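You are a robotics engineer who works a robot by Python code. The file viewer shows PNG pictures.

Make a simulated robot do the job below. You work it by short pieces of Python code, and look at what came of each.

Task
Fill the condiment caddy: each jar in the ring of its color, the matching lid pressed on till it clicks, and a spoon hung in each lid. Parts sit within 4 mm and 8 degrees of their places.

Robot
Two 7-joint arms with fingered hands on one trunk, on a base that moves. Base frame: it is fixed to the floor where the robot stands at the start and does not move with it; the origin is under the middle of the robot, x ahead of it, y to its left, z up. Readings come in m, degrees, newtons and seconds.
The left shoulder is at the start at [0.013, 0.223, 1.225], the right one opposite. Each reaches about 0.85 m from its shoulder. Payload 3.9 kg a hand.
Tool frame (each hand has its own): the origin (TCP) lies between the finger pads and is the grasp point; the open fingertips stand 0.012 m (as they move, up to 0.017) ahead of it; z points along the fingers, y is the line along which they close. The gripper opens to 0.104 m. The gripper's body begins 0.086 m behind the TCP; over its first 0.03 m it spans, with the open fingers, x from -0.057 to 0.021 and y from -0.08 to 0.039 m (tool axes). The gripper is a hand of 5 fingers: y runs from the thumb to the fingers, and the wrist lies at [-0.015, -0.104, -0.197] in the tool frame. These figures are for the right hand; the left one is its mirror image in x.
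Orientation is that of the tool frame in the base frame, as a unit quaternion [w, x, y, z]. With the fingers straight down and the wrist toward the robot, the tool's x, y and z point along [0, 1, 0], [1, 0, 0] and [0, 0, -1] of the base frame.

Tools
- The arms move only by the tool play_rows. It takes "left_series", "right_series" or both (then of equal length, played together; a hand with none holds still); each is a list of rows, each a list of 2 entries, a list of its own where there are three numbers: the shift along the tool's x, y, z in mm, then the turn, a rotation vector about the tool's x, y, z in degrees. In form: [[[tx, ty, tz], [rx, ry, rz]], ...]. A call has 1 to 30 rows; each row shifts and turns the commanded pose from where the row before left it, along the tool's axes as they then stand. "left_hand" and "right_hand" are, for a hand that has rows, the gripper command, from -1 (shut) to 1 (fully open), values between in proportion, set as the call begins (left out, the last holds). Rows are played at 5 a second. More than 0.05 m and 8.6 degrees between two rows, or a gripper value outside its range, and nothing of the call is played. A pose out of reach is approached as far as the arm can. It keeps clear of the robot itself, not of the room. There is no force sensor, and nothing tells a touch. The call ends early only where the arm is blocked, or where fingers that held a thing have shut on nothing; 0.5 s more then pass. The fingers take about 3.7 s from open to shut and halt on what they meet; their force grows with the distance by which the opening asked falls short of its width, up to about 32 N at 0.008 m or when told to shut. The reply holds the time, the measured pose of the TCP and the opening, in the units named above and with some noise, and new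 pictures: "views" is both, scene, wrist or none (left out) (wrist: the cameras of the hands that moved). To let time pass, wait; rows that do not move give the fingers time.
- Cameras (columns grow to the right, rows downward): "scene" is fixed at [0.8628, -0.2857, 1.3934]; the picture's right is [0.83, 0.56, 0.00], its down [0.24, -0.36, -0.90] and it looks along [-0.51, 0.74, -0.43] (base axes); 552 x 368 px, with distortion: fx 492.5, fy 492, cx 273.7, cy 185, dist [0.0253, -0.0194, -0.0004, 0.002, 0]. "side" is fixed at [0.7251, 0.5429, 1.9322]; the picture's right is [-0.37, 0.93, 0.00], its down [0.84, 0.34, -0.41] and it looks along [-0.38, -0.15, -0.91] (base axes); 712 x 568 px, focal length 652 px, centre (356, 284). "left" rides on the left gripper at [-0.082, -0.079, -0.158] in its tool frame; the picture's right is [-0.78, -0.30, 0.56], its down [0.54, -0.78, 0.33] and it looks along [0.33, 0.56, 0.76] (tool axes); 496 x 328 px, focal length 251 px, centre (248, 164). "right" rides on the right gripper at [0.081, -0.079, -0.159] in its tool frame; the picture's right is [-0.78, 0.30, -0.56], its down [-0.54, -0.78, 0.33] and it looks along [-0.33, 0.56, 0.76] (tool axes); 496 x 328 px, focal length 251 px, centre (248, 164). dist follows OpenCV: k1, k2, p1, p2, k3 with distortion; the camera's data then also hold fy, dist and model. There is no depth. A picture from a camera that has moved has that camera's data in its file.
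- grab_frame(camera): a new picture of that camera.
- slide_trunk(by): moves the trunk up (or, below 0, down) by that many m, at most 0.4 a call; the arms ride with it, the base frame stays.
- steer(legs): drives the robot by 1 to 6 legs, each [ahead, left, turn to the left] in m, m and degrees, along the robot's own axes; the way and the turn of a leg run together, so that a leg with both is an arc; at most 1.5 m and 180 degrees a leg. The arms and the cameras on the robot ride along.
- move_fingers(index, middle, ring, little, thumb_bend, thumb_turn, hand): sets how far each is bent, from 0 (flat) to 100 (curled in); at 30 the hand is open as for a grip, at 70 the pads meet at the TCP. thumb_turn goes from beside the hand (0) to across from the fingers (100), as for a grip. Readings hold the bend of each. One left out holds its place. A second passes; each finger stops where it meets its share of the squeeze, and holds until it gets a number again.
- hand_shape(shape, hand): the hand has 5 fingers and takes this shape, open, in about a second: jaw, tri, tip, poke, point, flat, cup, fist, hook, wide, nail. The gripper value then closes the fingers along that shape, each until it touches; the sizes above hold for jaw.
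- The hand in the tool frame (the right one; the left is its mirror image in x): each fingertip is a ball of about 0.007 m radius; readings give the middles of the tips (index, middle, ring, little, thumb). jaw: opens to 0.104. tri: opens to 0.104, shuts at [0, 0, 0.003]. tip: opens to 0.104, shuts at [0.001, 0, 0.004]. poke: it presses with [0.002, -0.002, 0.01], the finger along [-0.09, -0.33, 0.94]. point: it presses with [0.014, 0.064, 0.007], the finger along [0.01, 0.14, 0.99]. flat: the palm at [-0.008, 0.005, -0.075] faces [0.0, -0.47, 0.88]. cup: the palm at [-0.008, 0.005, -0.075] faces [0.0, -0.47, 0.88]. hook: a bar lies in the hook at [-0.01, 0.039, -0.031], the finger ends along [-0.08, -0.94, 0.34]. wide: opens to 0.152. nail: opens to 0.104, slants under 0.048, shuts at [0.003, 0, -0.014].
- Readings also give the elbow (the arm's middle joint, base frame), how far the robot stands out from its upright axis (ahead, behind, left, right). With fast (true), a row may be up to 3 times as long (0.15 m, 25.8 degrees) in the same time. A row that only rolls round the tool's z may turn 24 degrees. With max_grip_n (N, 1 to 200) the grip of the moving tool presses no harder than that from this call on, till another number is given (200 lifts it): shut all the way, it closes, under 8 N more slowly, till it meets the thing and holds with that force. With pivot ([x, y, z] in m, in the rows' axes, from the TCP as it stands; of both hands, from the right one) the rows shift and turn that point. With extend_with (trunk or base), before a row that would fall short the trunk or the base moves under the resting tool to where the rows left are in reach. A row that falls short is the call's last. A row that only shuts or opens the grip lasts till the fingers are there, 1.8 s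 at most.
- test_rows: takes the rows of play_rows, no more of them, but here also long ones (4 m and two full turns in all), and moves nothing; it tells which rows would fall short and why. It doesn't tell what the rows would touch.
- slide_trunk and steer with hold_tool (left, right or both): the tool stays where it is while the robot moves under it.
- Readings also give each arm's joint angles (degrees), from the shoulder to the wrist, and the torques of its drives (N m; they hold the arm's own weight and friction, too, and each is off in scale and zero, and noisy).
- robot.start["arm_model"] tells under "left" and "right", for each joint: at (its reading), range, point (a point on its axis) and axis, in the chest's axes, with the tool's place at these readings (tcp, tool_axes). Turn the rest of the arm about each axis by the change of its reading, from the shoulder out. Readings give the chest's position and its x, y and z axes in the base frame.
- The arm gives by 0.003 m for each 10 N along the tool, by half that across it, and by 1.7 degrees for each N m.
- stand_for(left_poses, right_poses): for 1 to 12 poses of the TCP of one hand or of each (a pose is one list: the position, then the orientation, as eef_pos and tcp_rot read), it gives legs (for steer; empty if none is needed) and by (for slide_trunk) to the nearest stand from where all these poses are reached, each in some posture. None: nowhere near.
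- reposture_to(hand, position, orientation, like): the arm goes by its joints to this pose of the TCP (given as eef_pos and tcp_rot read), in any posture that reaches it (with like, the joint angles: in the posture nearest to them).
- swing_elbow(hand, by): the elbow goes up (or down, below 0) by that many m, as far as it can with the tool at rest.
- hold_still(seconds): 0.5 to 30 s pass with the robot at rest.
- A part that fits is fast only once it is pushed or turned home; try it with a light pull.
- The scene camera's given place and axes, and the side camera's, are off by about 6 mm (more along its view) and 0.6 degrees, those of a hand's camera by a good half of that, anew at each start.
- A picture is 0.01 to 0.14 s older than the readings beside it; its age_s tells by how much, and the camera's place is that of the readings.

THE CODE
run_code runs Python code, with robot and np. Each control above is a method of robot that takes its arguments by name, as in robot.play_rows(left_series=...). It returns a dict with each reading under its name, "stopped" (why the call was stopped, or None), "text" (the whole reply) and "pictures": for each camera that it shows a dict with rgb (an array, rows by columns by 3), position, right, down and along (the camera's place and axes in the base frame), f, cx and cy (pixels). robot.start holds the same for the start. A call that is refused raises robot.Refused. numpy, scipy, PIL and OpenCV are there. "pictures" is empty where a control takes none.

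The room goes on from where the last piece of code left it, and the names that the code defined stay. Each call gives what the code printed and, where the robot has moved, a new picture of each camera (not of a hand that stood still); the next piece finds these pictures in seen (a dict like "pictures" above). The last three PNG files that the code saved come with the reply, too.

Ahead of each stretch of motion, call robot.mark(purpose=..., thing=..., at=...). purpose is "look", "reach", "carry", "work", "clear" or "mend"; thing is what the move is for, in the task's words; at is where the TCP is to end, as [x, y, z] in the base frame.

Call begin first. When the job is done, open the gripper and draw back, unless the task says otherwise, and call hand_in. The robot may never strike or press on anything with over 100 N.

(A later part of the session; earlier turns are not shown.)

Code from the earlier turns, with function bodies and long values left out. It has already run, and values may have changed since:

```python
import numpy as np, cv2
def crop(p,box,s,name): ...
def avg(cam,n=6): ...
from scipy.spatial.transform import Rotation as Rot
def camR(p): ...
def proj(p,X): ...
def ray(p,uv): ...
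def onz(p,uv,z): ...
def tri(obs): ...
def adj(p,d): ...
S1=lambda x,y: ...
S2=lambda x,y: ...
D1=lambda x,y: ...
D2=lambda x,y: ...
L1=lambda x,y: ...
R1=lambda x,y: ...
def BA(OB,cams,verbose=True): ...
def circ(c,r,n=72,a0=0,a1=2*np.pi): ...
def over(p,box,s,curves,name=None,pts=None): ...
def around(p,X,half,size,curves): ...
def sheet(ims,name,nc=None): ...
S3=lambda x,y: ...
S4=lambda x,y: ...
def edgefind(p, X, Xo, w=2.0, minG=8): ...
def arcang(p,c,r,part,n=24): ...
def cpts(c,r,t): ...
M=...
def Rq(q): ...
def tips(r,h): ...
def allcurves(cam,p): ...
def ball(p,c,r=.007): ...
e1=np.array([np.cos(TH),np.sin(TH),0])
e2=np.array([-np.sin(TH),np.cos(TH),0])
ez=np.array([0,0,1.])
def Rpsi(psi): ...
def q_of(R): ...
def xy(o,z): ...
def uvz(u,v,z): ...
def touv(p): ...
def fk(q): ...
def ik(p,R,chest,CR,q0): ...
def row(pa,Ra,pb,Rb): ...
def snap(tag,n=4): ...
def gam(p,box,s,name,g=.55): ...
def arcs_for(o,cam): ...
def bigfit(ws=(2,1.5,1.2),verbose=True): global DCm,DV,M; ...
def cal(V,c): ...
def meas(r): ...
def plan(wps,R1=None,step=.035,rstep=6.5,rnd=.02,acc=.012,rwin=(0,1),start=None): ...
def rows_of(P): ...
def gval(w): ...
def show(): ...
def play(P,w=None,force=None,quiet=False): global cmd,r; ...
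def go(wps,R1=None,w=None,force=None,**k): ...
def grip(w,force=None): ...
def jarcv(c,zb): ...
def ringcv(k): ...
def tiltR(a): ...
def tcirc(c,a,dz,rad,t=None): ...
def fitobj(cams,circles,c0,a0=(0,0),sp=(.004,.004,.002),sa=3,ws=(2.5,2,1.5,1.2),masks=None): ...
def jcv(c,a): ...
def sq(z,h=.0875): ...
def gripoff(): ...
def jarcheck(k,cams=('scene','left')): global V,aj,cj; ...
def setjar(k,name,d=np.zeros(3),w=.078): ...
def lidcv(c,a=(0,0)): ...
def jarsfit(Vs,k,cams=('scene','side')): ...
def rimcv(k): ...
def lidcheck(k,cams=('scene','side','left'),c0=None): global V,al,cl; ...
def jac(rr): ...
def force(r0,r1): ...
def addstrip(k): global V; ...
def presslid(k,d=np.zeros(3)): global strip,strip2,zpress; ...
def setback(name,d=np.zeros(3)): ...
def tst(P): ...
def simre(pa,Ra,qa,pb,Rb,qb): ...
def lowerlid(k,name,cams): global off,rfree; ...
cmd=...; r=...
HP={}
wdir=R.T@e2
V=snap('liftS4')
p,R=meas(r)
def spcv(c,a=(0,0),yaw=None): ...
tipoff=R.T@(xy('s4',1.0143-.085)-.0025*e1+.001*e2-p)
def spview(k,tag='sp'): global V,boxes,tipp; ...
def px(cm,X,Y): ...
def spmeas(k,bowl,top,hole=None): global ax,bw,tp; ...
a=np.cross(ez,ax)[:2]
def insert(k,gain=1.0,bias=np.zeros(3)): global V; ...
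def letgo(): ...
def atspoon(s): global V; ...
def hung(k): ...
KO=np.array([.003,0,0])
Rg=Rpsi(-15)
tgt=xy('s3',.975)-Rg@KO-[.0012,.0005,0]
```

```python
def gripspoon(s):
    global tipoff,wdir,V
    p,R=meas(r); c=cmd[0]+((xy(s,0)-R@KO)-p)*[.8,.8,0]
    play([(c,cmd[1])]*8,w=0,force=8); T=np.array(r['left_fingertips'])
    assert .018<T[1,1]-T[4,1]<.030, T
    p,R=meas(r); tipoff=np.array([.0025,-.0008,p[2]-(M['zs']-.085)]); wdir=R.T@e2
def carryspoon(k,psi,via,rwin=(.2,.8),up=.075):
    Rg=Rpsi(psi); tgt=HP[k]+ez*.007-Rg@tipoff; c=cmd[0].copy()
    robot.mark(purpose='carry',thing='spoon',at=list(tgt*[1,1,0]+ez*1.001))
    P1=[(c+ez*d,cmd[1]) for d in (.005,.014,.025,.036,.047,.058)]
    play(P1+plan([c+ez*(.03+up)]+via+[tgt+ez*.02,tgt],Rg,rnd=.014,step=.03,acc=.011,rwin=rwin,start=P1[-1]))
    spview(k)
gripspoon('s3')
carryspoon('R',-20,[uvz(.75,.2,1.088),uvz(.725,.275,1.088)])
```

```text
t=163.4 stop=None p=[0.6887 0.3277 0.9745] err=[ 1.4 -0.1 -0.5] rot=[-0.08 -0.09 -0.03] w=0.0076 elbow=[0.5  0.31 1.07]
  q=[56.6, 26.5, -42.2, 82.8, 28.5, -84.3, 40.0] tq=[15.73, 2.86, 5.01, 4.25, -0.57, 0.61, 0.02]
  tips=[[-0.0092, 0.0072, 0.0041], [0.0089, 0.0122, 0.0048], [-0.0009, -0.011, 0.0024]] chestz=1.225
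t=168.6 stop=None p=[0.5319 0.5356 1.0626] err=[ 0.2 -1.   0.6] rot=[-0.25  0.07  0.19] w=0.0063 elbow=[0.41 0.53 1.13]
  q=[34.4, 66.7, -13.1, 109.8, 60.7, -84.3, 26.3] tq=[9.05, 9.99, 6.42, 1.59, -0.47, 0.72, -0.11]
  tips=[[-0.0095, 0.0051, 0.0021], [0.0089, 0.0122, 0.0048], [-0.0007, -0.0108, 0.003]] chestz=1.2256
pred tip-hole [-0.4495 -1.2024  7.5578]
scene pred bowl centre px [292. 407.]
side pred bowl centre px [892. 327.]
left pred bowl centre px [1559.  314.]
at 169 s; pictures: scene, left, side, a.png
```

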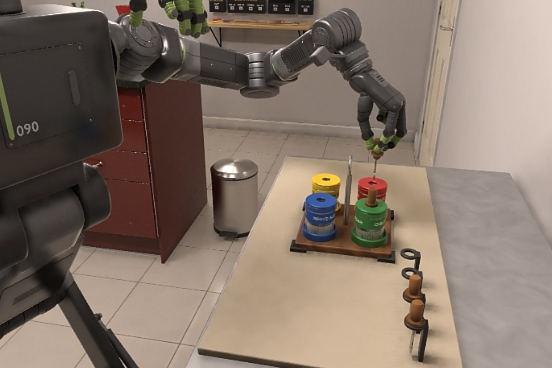

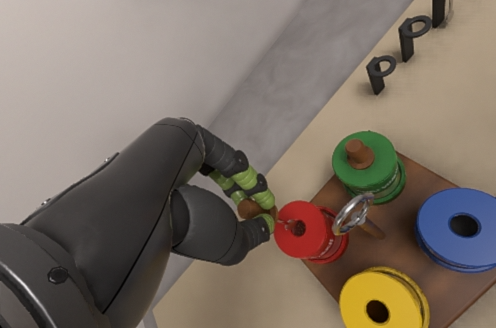

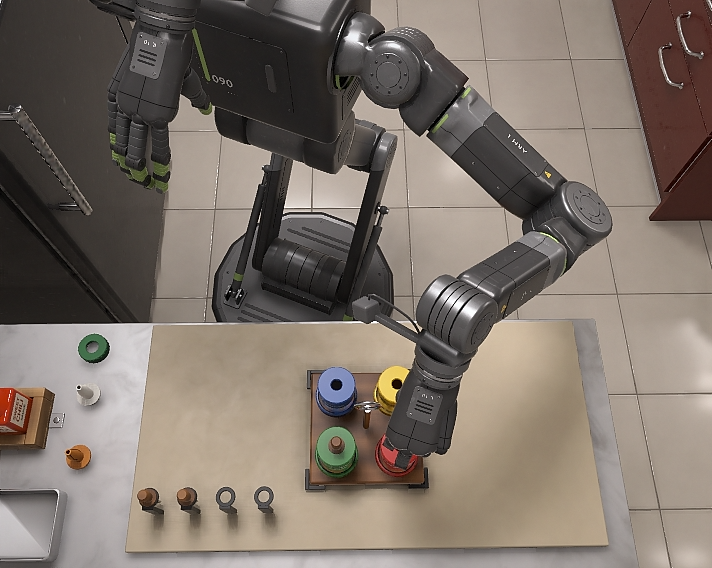

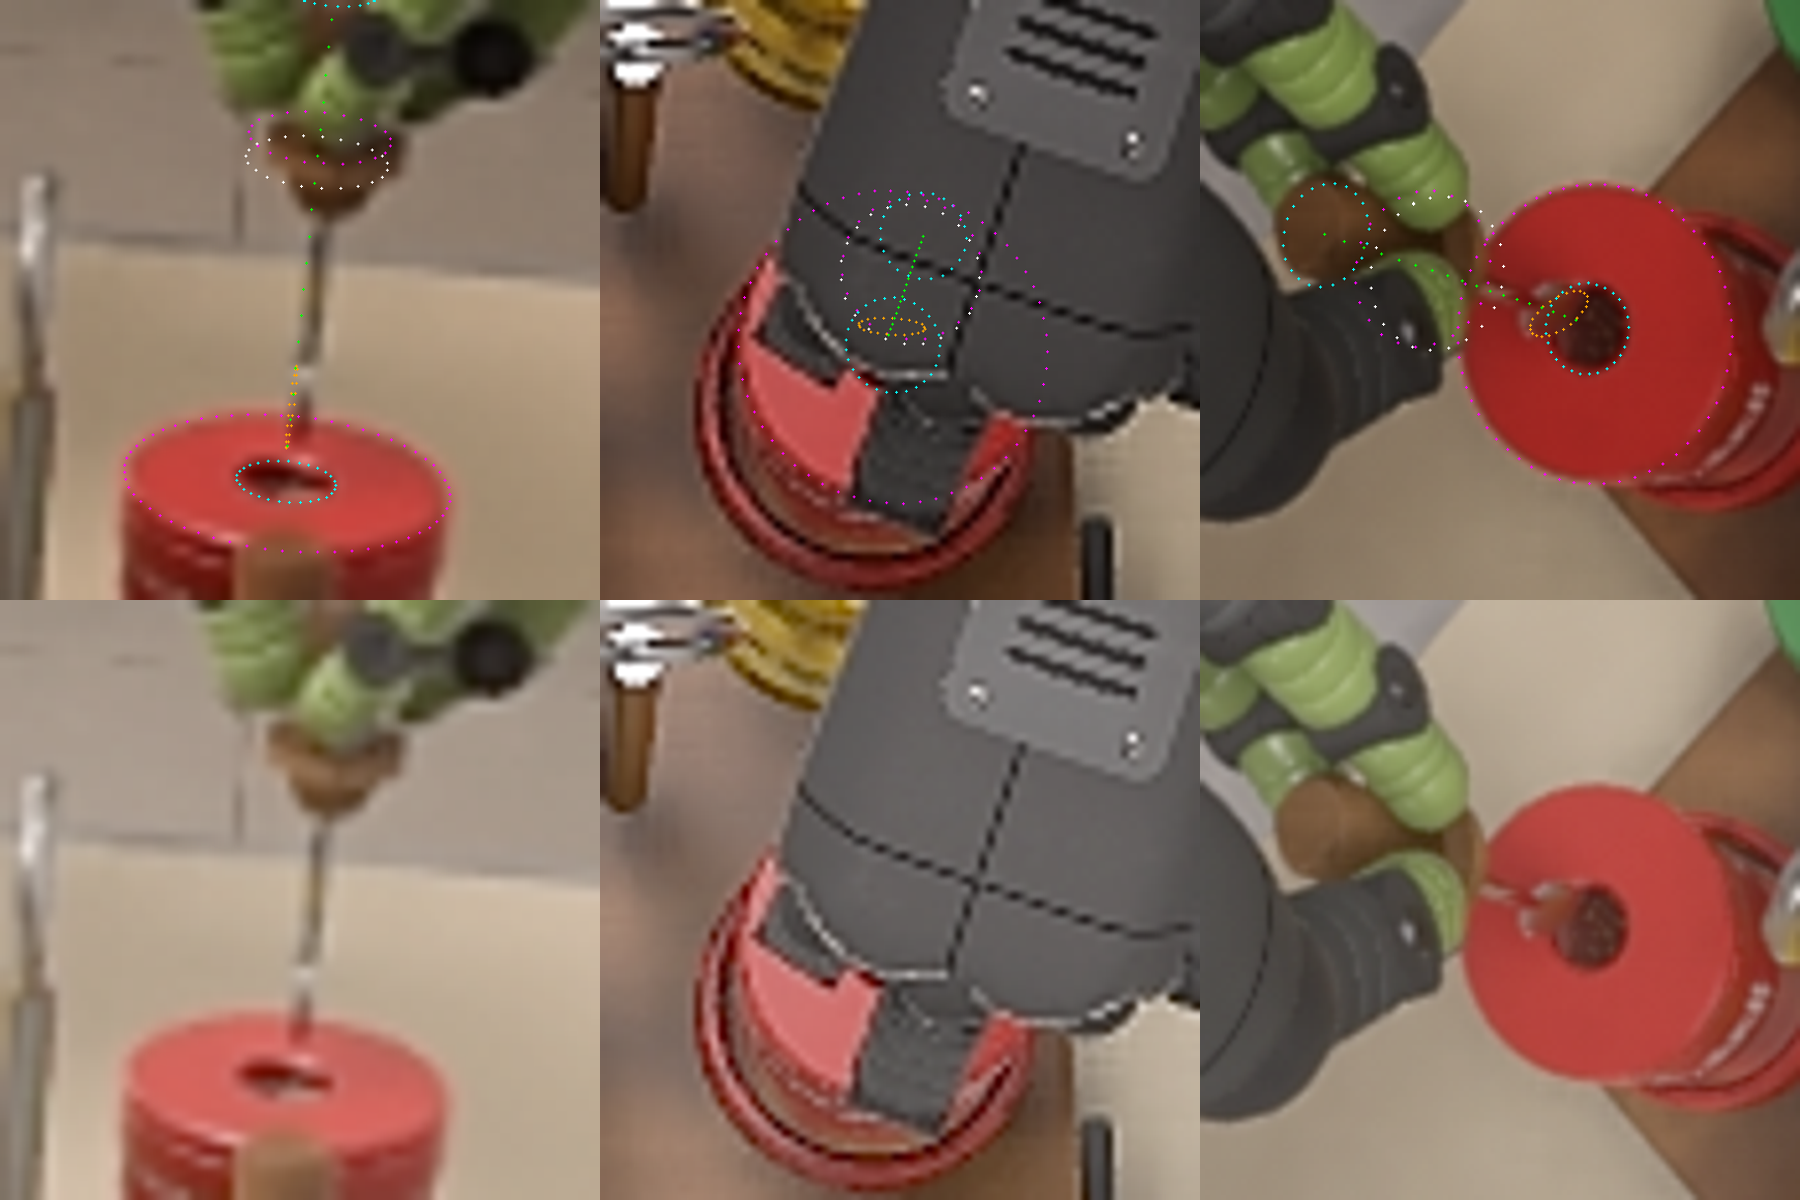

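```python
spmeas('R',dict(left=(1549,309),scene=(303,403)),(1318,226),(1587,327))
assert np.linalg.norm((bw-HP['R'])[:2])<.004 and ax[2]>.997
insert('R',gain=.5)
```

```text
{'left': array([ 1.6, -0.2, 15.1]), 'scene': array([ 1.5,  1. , 15.1])} dh [-0.1623  0.2179  0.    ]
tri [ 1.4212 -0.5875 15.749 ]
bowl [ 1.5542 -0.1753 15.0578] top [ 1.3015 -0.8976 92.5578] lean [-0.1868 -0.534 ]
t=171.3 stop=None p=[0.5314 0.536  1.0012] err=[ 1.2 -0.4  0.7] rot=[0.04 0.09 0.19] w=0.0066 elbow=[0.4  0.54 1.11]
  q=[23.4, 66.9, -12.3, 110.3, 56.6, -75.0, 27.5] tq=[7.78, 12.0, 6.76, 2.62, -0.51, 0.86, -0.04]
  tips=[[-0.0088, 0.0059, 0.0036], [0.0086, 0.0122, 0.0026], [0.0005, -0.0107, 0.0029]] chestz=1.2256
F [ 0.7  0.  -1.4]
at 171 s; pictures: scene, left, side, a.png
```

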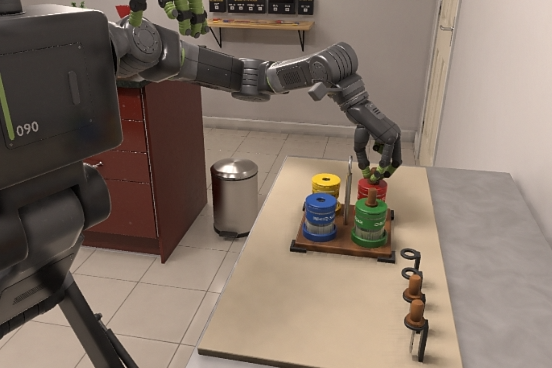

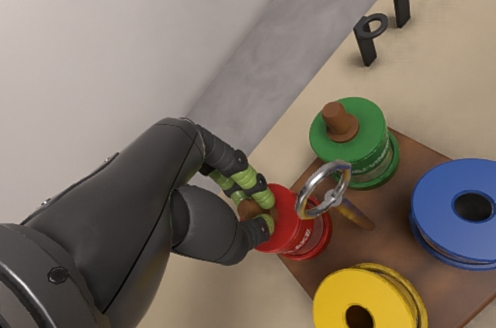

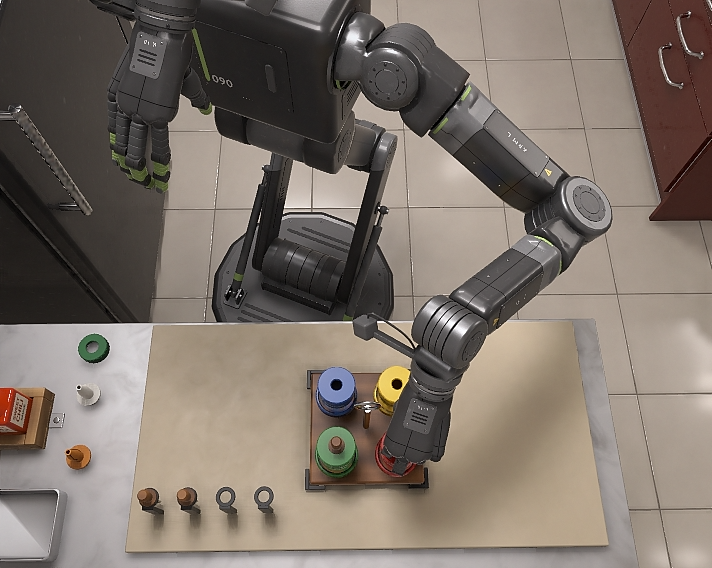

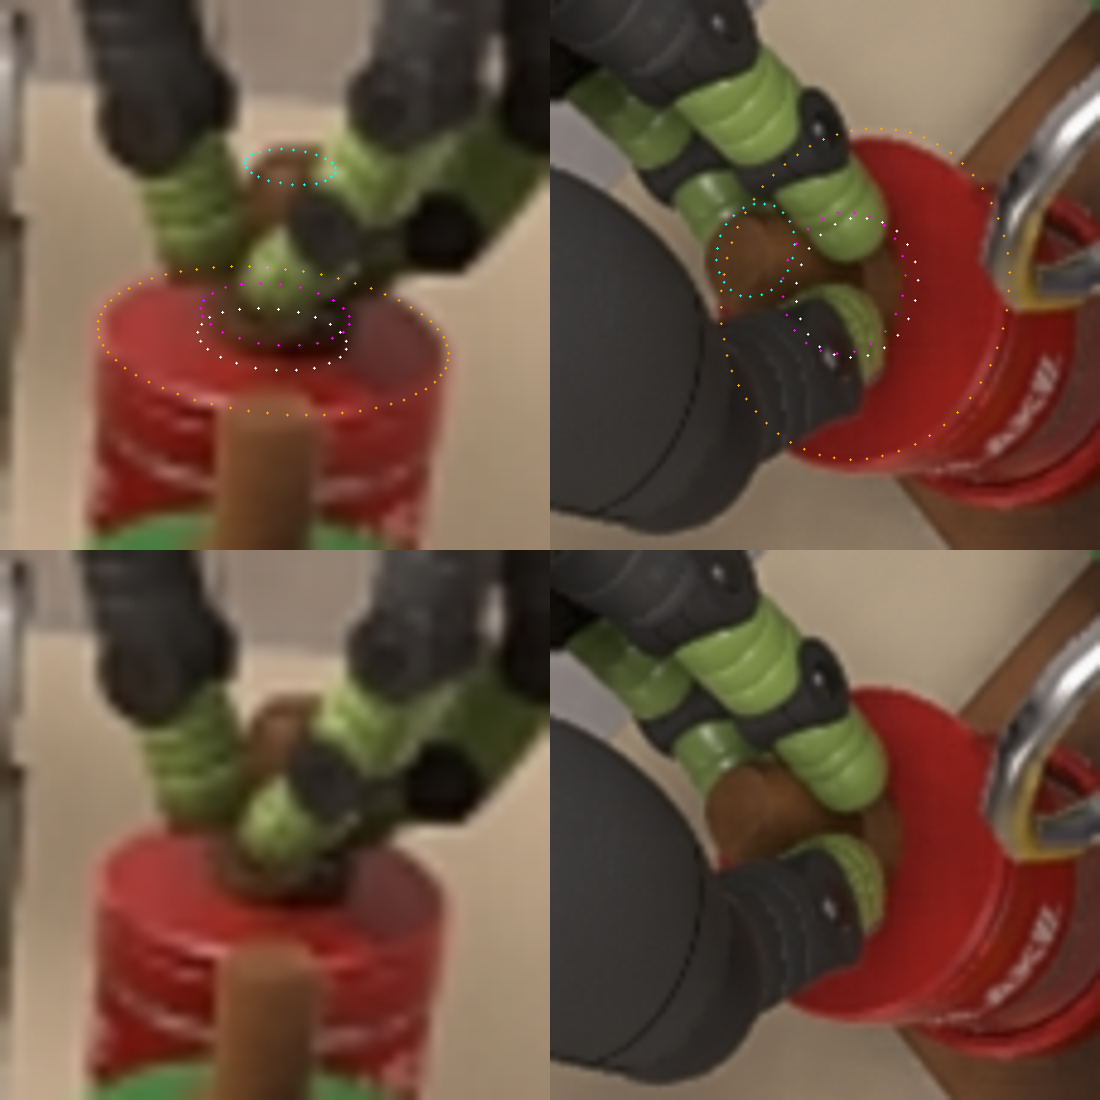

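```python
letgo()
robot.mark(purpose='reach',thing='spoon',at=list(xy('s2',.975)))
Rg=Rpsi(-25); tgt=xy('s2',.975)-Rg@KO-[.0015,.0008,0]
go([cmd[0]+ez*.04,uvz(.74,.27,1.058),uvz(.755,.15,1.058),tgt+ez*.06,tgt],Rg,rnd=.014,acc=.009,step=.032,rwin=(.2,.75))
sheet(atspoon('s2')+hung('R'),'a.png',2)
```

```text
t=173.0 stop=None p=[0.5314 0.5361 1.0013] err=[ 1.2 -0.3  0.8] rot=[0.04 0.09 0.19] w=0.0415 elbow=[0.4  0.54 1.11]
  q=[23.4, 66.9, -12.3, 110.3, 56.6, -75.1, 27.5] tq=[7.82, 11.2, 6.79, 2.22, -0.44, 0.7, -0.05]
  tips=[[-0.0089, 0.0279, 0.0043], [0.0089, 0.0278, 0.0046], [-0.0003, -0.0291, 0.0027]] chestz=1.2256
t=177.4 stop=None p=[0.7107 0.2781 0.9759] err=[2.4 0.4 0.9] rot=[ 0.    0.16 -0.32] w=0.0415 elbow=[0.5  0.27 1.08]
  q=[60.2, 20.2, -43.6, 74.6, 31.4, -79.4, 30.8] tq=[16.48, 2.12, 5.49, 4.49, -0.51, 0.58, 0.01]
  tips=[[-0.0089, 0.0279, 0.0043], [0.0084, 0.0282, 0.0042], [-0.0003, -0.0291, 0.0027]] chestz=1.2244
knob in tool: model [ 3.3 -0.9 -7.7] seen [ 2.9 -1.1 -7.7]
at 177 s; pictures: scene, left, side, a.png
```

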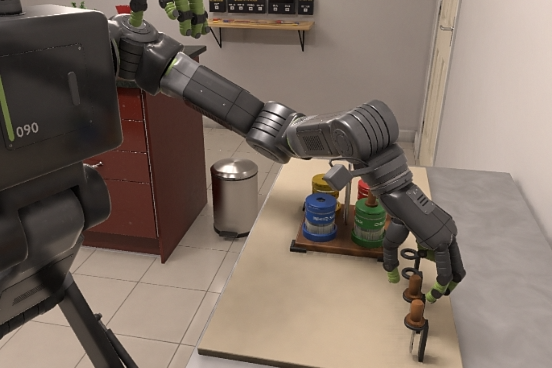

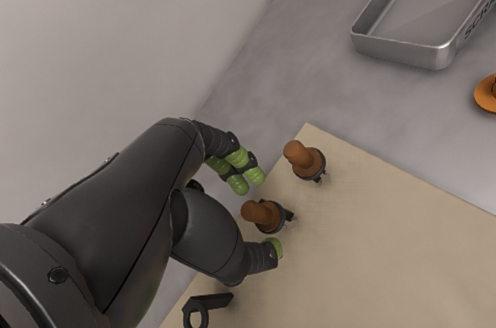

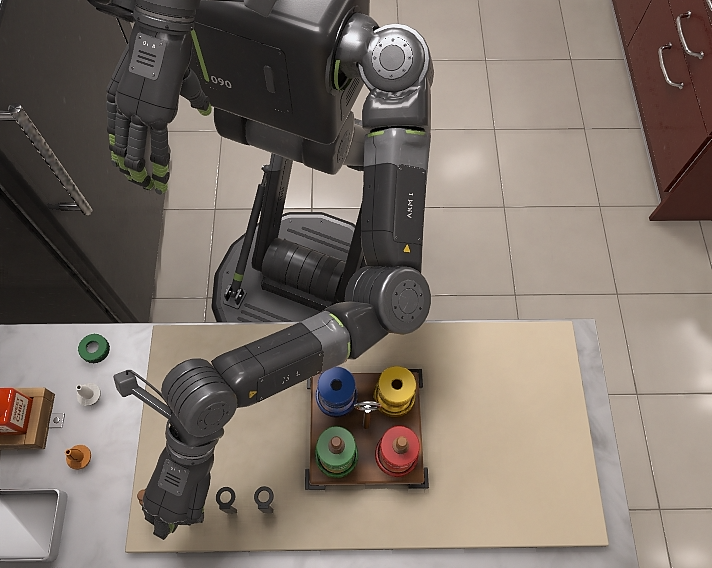

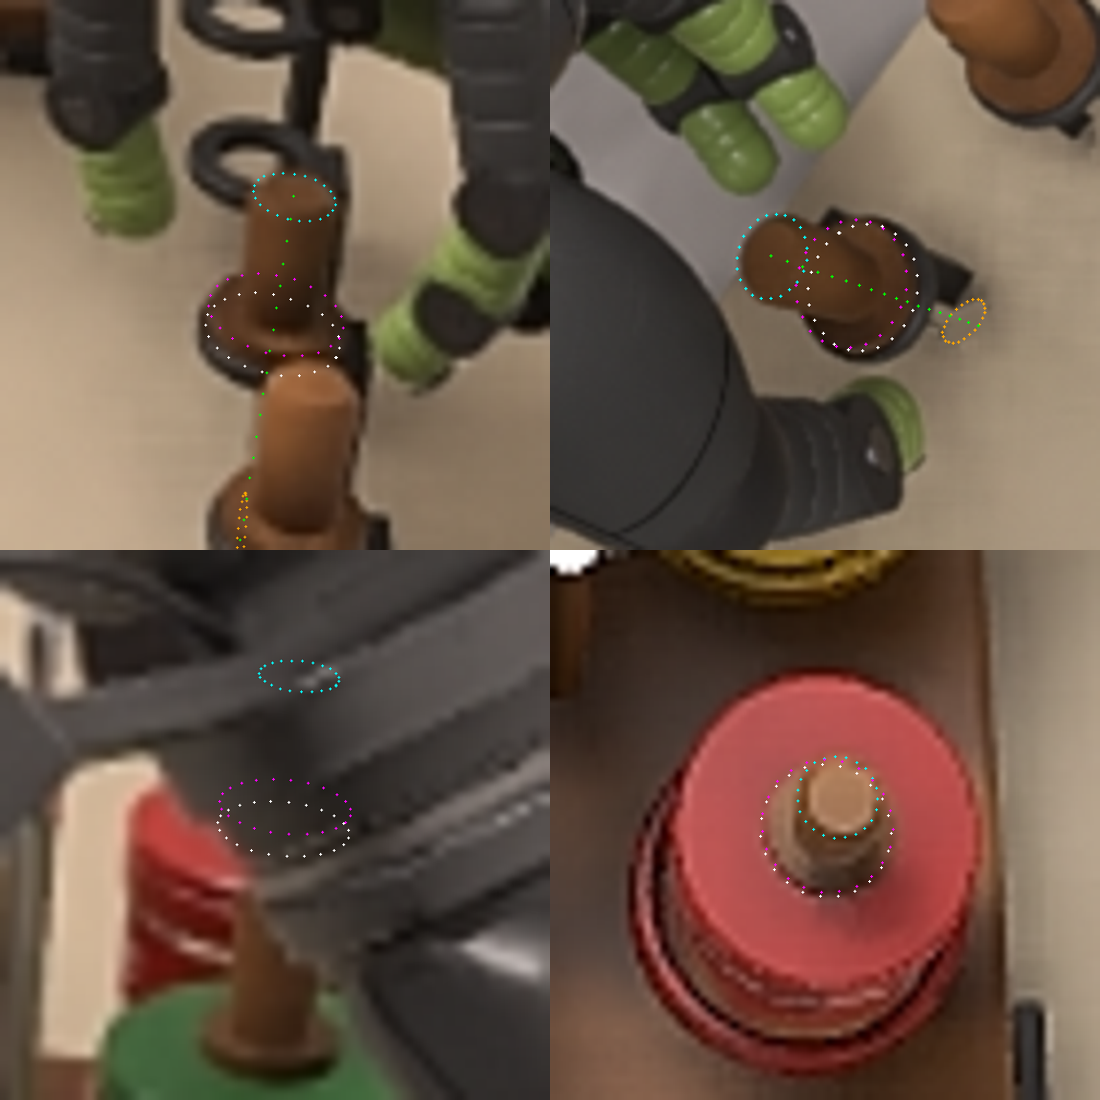

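```python
gripspoon('s2')
carryspoon('B',-90,[uvz(.66,.08,1.085),uvz(.61,.16,1.085)],rwin=(.12,.78),up=.062)
```

```text
t=180.8 stop=None p=[0.7103 0.2785 0.9764] err=[2.7 0.5 1.4] rot=[ 0.    0.16 -0.32] w=0.0099 elbow=[0.51 0.27 1.08]
  q=[60.0, 20.4, -43.6, 75.0, 31.4, -79.5, 30.9] tq=[17.1, 1.55, 5.18, 4.16, -0.46, 0.65, 0.0]
  tips=[[-0.0079, 0.0091, 0.004], [0.0086, 0.0113, 0.0038], [-0.0005, -0.0117, 0.0019]] chestz=1.2244
t=186.0 stop=None p=[0.4803 0.4173 1.0657] err=[-0.8  0.1  1.8] rot=[-0.14  0.09 -0.05] w=0.0086 elbow=[0.44 0.48 1.1 ]
  q=[41.2, 56.1, -14.5, 107.0, 93.5, -94.7, -31.6] tq=[10.49, 8.49, 5.11, 2.03, 0.3, 0.7, -0.06]
  tips=[[-0.0079, 0.0091, 0.004], [0.0078, 0.0121, 0.0045], [0.0014, -0.0122, 0.0029]] chestz=1.2248
pred tip-hole [-0.8904  0.253   8.7477]
scene pred bowl centre px [293. 402.]
side pred bowl centre px [912. 331.]
left pred bowl centre px [1555.  315.]
at 186 s; pictures: scene, left, side, a.png
```

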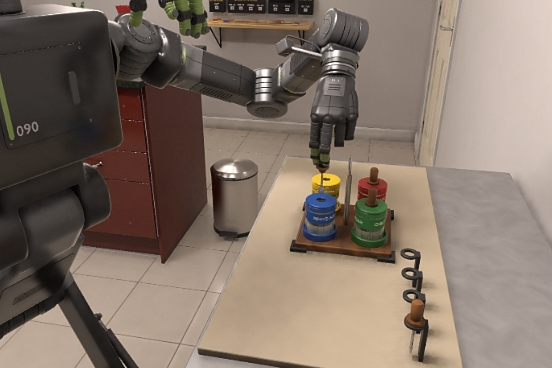

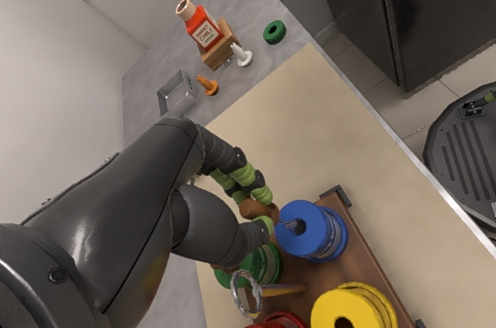

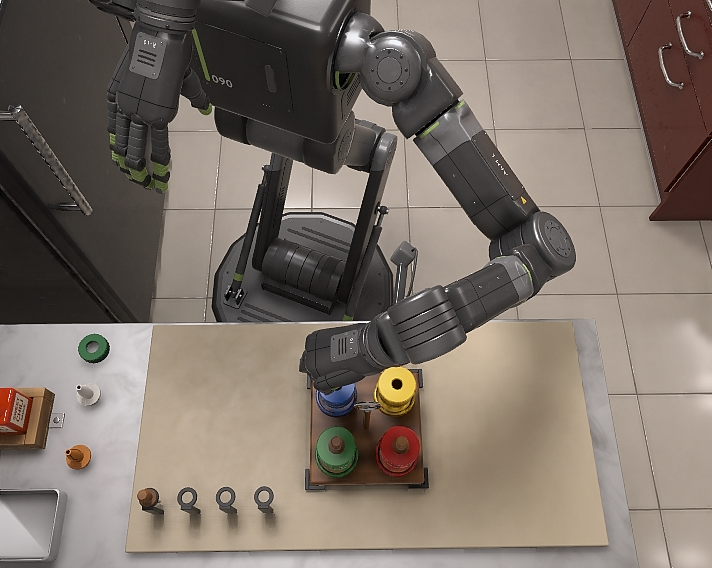

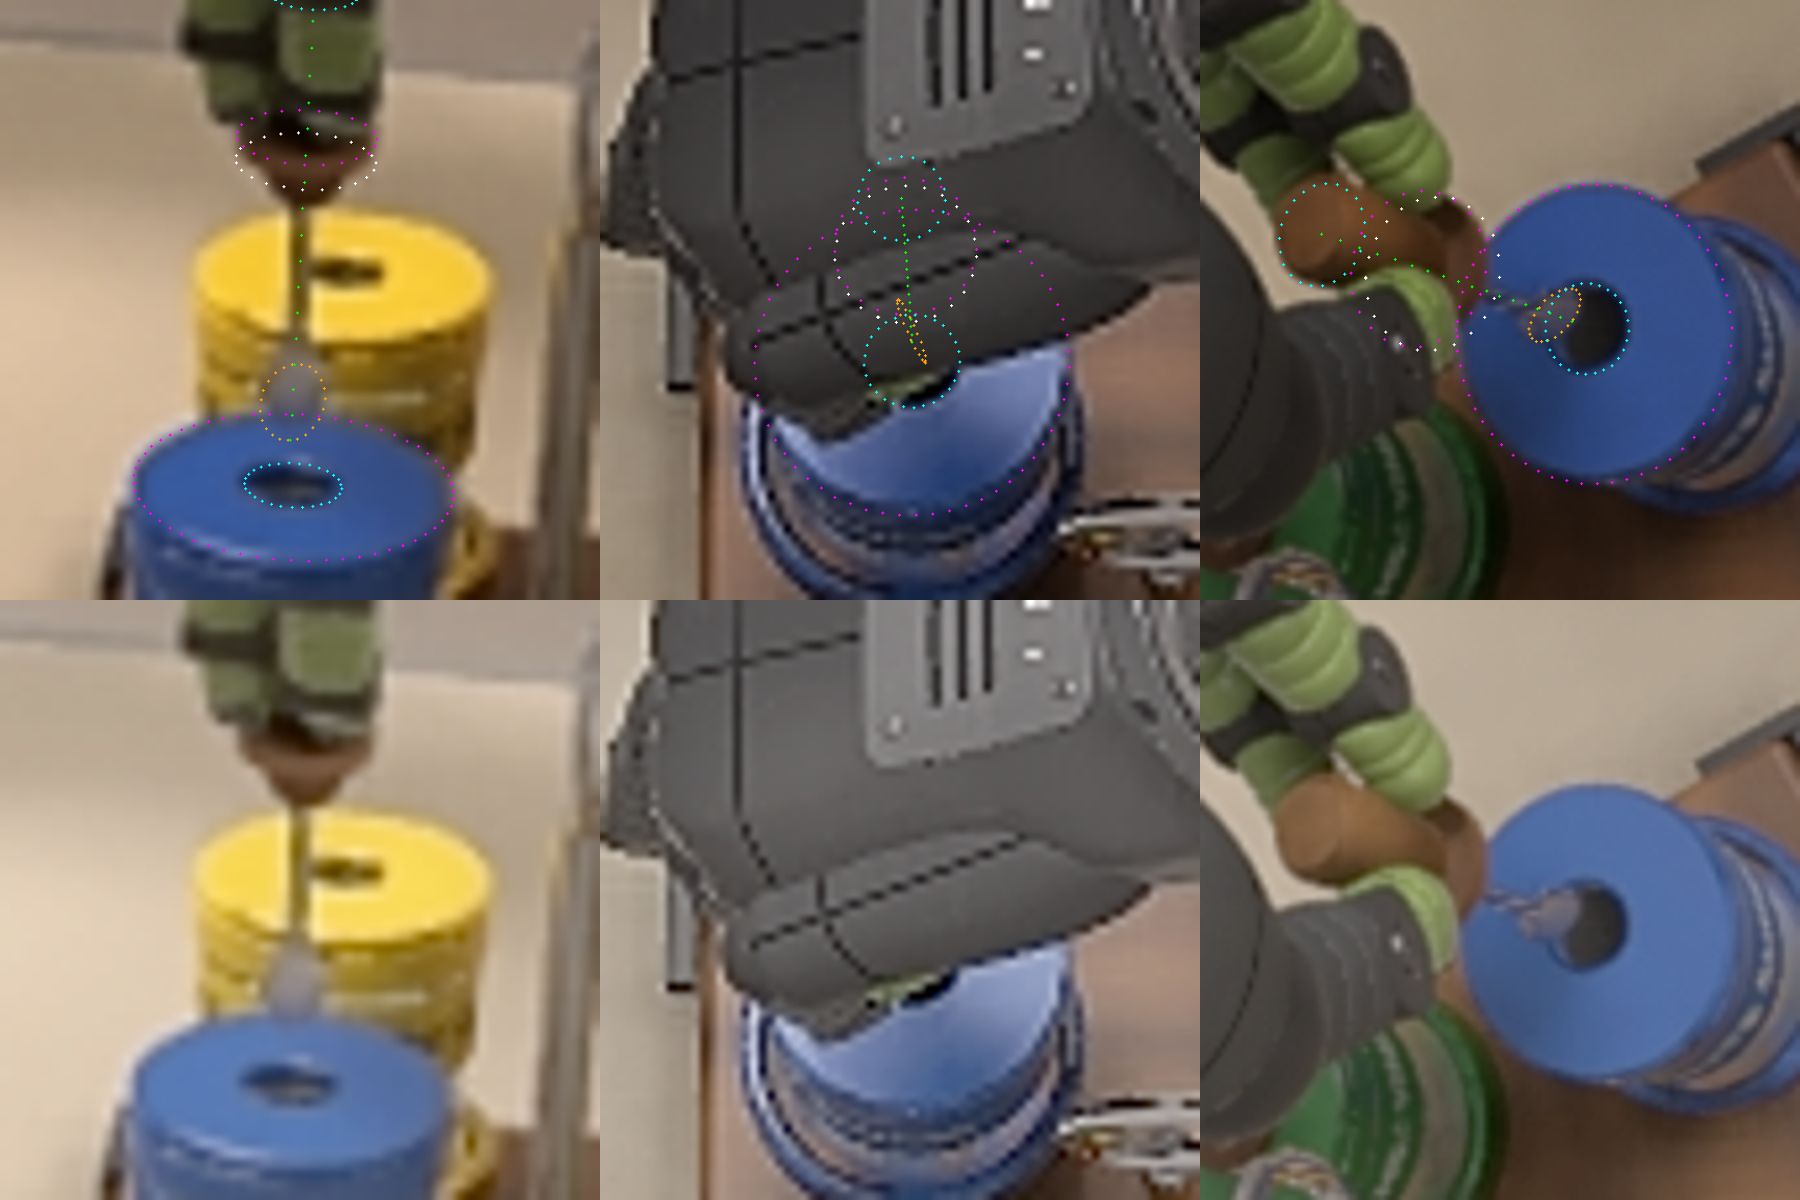

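```python
spmeas('B',dict(left=(1552,314),scene=(295,398)),(1316,231),(1585,326))
assert np.linalg.norm((bw-HP['B'])[:2])<.004 and ax[2]>.997
tp[2]+=.0005
insert('B',gain=.5)
```

```text
{'left': array([-0.4,  0.3, 16.2]), 'scene': array([-0.7,  2. , 16.2])} dh [-0.2155  0.4859  0.    ]
tri [-0.617   0.0685 17.1853]
bowl [-0.5533  0.2711 16.2477] top [-0.2766 -0.0688 93.7477] lean [ 0.2045 -0.2513]
t=189.0 stop=None p=[0.4814 0.4167 1.0029] err=[-0.1 -0.6  2.2] rot=[ 0.05  0.26 -0.05] w=0.0091 elbow=[0.42 0.49 1.08]
  q=[31.2, 56.0, -14.4, 107.2, 89.6, -87.6, -36.9] tq=[9.36, 8.62, 5.69, 2.79, 0.35, 0.64, -0.08]
  tips=[[-0.0079, 0.0091, 0.004], [0.0083, 0.011, 0.0038], [-0.0001, -0.0119, 0.0019]] chestz=1.2248
F [ 0.6  0.1 -0.1]
at 189 s; pictures: scene, left, side, a.png
```

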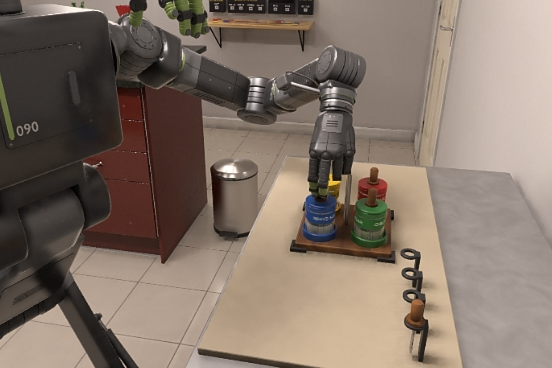

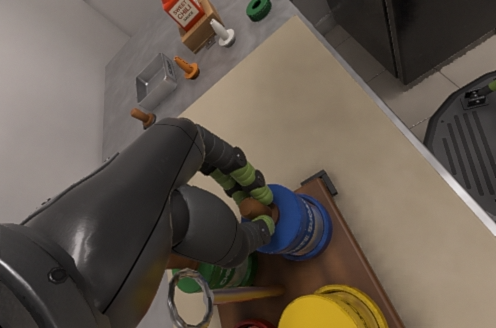

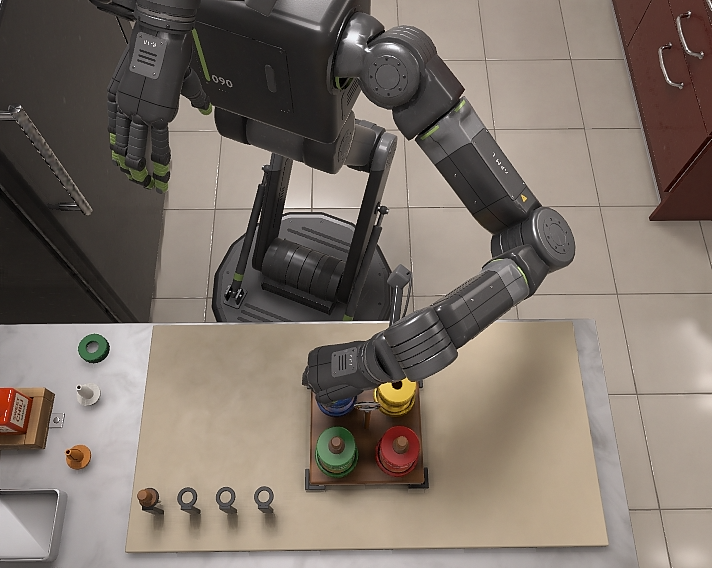

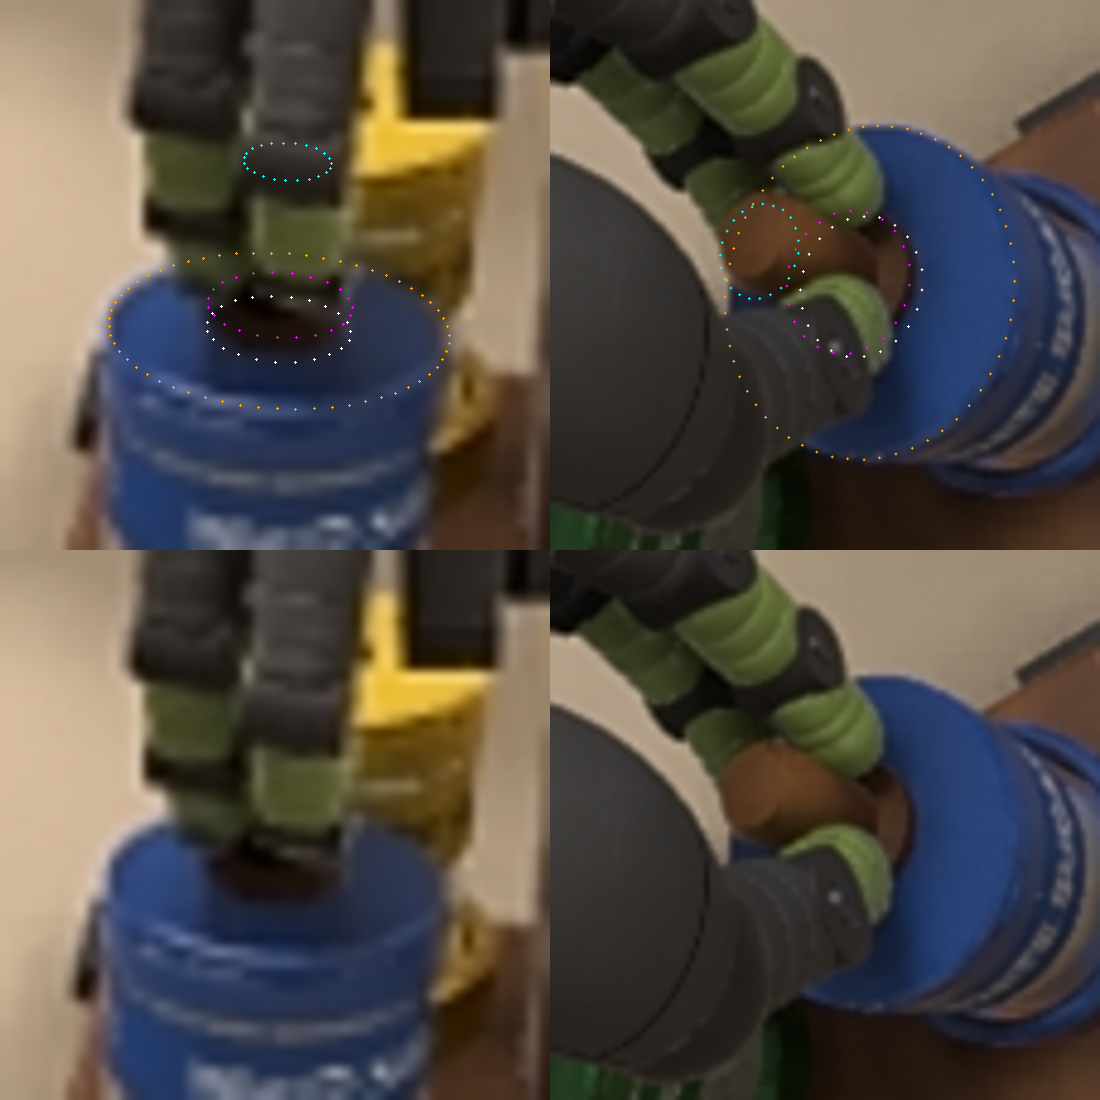

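```python
letgo()
robot.mark(purpose='reach',thing='spoon',at=list(xy('s1',.975)))
Rg=Rpsi(-25); tgt=xy('s1',.9745)-Rg@KO-[.0025,.0005,0]
go([cmd[0]+ez*.042,uvz(.62,.13,1.05),tgt+ez*.06,tgt],Rg,rnd=.014,acc=.009,step=.032,rwin=(.2,.8))
sheet(atspoon('s1')+hung('B'),'a.png',2)
```

```text
t=190.8 stop=None p=[0.4814 0.4167 1.003 ] err=[-0.1 -0.6  2.3] rot=[ 0.05  0.26 -0.05] w=0.0414 elbow=[0.42 0.49 1.08]
  q=[31.2, 56.0, -14.4, 107.2, 89.6, -87.6, -36.9] tq=[9.72, 9.02, 5.79, 2.13, 0.36, 0.62, -0.02]
  tips=[[-0.0086, 0.0283, 0.0038], [0.0086, 0.0284, 0.0038], [0.0, -0.0295, 0.0029]] chestz=1.2248
t=196.0 stop=None p=[0.7302 0.2266 0.9744] err=[ 1.3 -0.7 -0.1] rot=[ 0.01  0.32 -0.16] w=0.0414 elbow=[0.5  0.22 1.09]
  q=[62.8, 11.3, -43.8, 65.3, 26.8, -77.7, 31.2] tq=[17.41, 1.4, 4.62, 5.06, -0.44, 0.66, -0.04]
  tips=[[-0.0086, 0.0283, 0.0038], [0.0086, 0.0284, 0.0038], [0.0, -0.0295, 0.0029]] chestz=1.2245
knob in tool: model [ 4.3  1.1 -9.2] seen [ 4.6  0.3 -9.2]
at 196 s; pictures: scene, left, side, a.png
```

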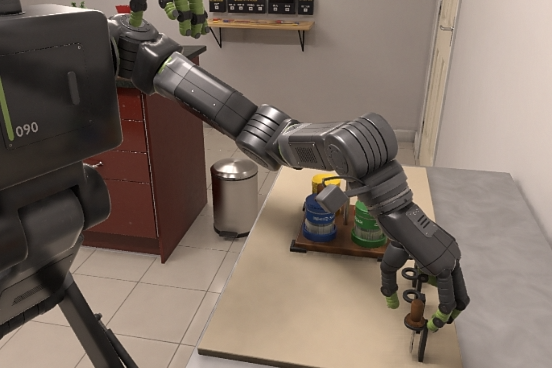

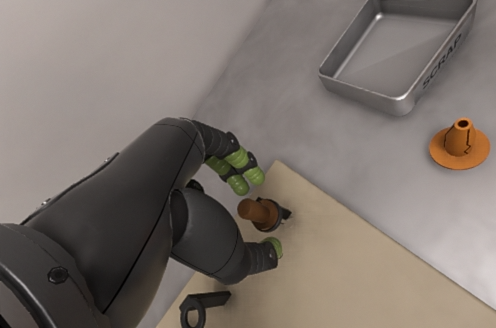

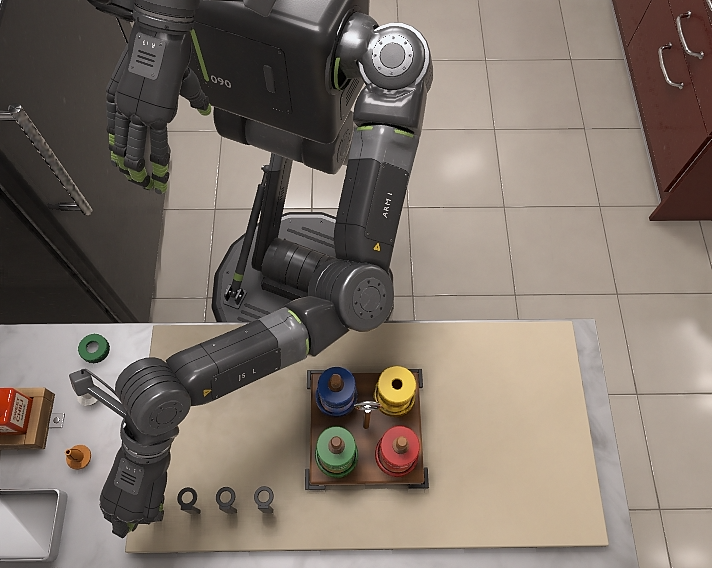

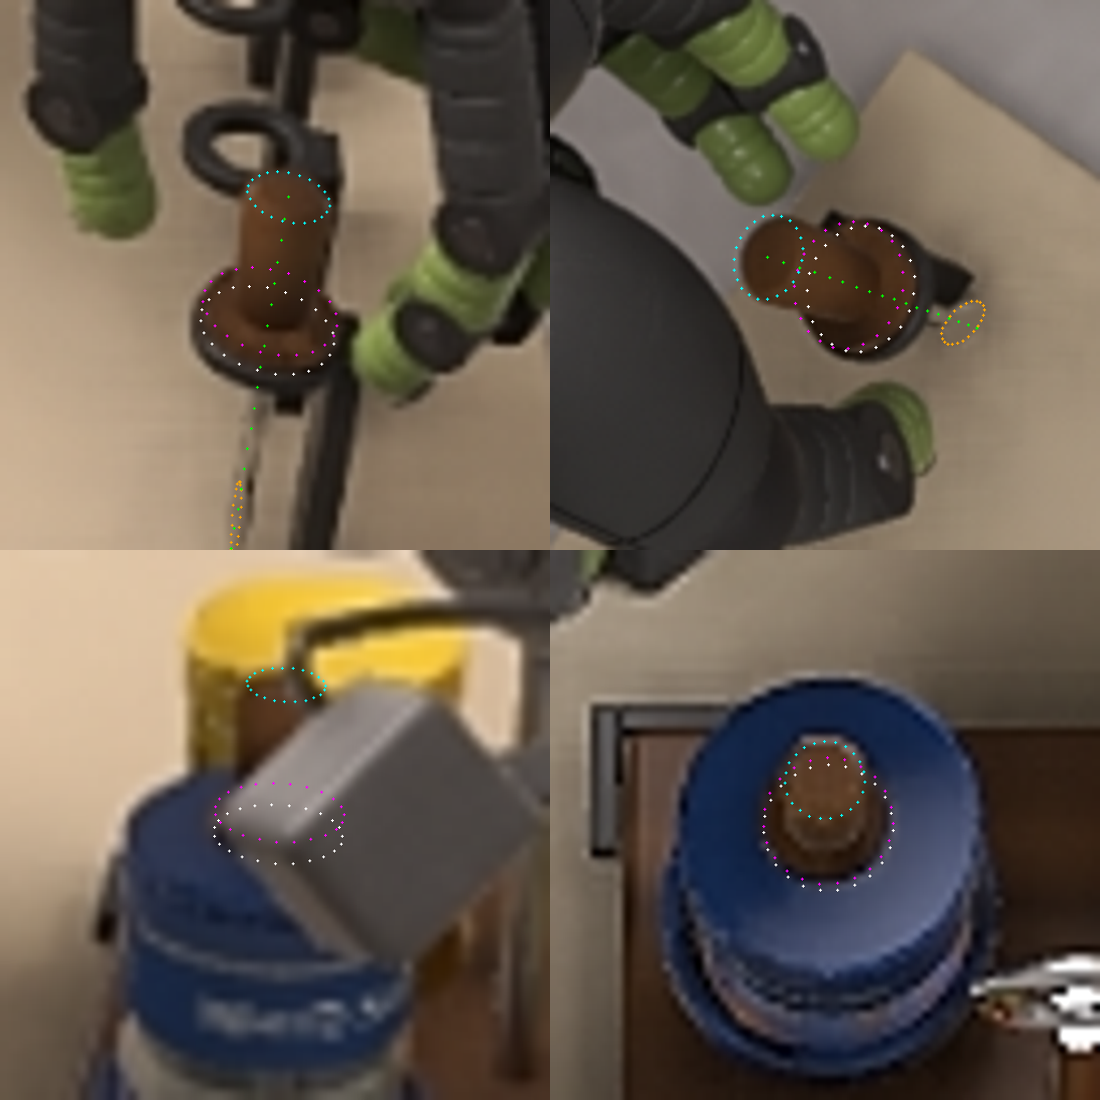

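```python
gripspoon('s1')
carryspoon('Y',18,[uvz(.63,.10,1.095),uvz(.572,.19,1.097),uvz(.58,.27,1.092)],rwin=(.35,.88),up=.062)
```

```text
t=198.0 stop=None p=[0.7319 0.2279 0.9758] err=[ 2.1 -0.4  1.3] rot=[ 0.01  0.32 -0.16] w=0.0055 elbow=[0.51 0.22 1.09]
  q=[63.0, 11.4, -43.7, 65.0, 26.9, -77.6, 30.9] tq=[17.43, 0.29, 4.34, 4.48, -0.37, 0.66, -0.02]
  tips=[[-0.0078, 0.0089, 0.0038], [0.0084, 0.008, 0.0053], [-0.0008, -0.0131, 0.0029]] chestz=1.2245
t=204.1 stop=None p=[0.4515 0.5004 1.0635] err=[ 2.3 -1.   0.4] rot=[0.15 0.06 0.08] w=0.0048 elbow=[0.41 0.55 1.21]
  q=[74.6, 78.8, -64.8, 131.8, 56.5, -99.6, 87.2] tq=[7.26, 2.97, 6.42, -0.25, -0.83, 0.0, 0.03]
  tips=[[-0.0078, 0.0089, 0.0038], [0.0084, 0.008, 0.0053], [0.0001, -0.0138, 0.0025]] chestz=1.2264
pred tip-hole [ 1.7083 -1.5888  7.389 ]
scene pred bowl centre px [305. 412.]
side pred bowl centre px [889. 347.]
left pred bowl centre px [1560.  310.]
at 204 s; pictures: scene, left, side, a.png
```

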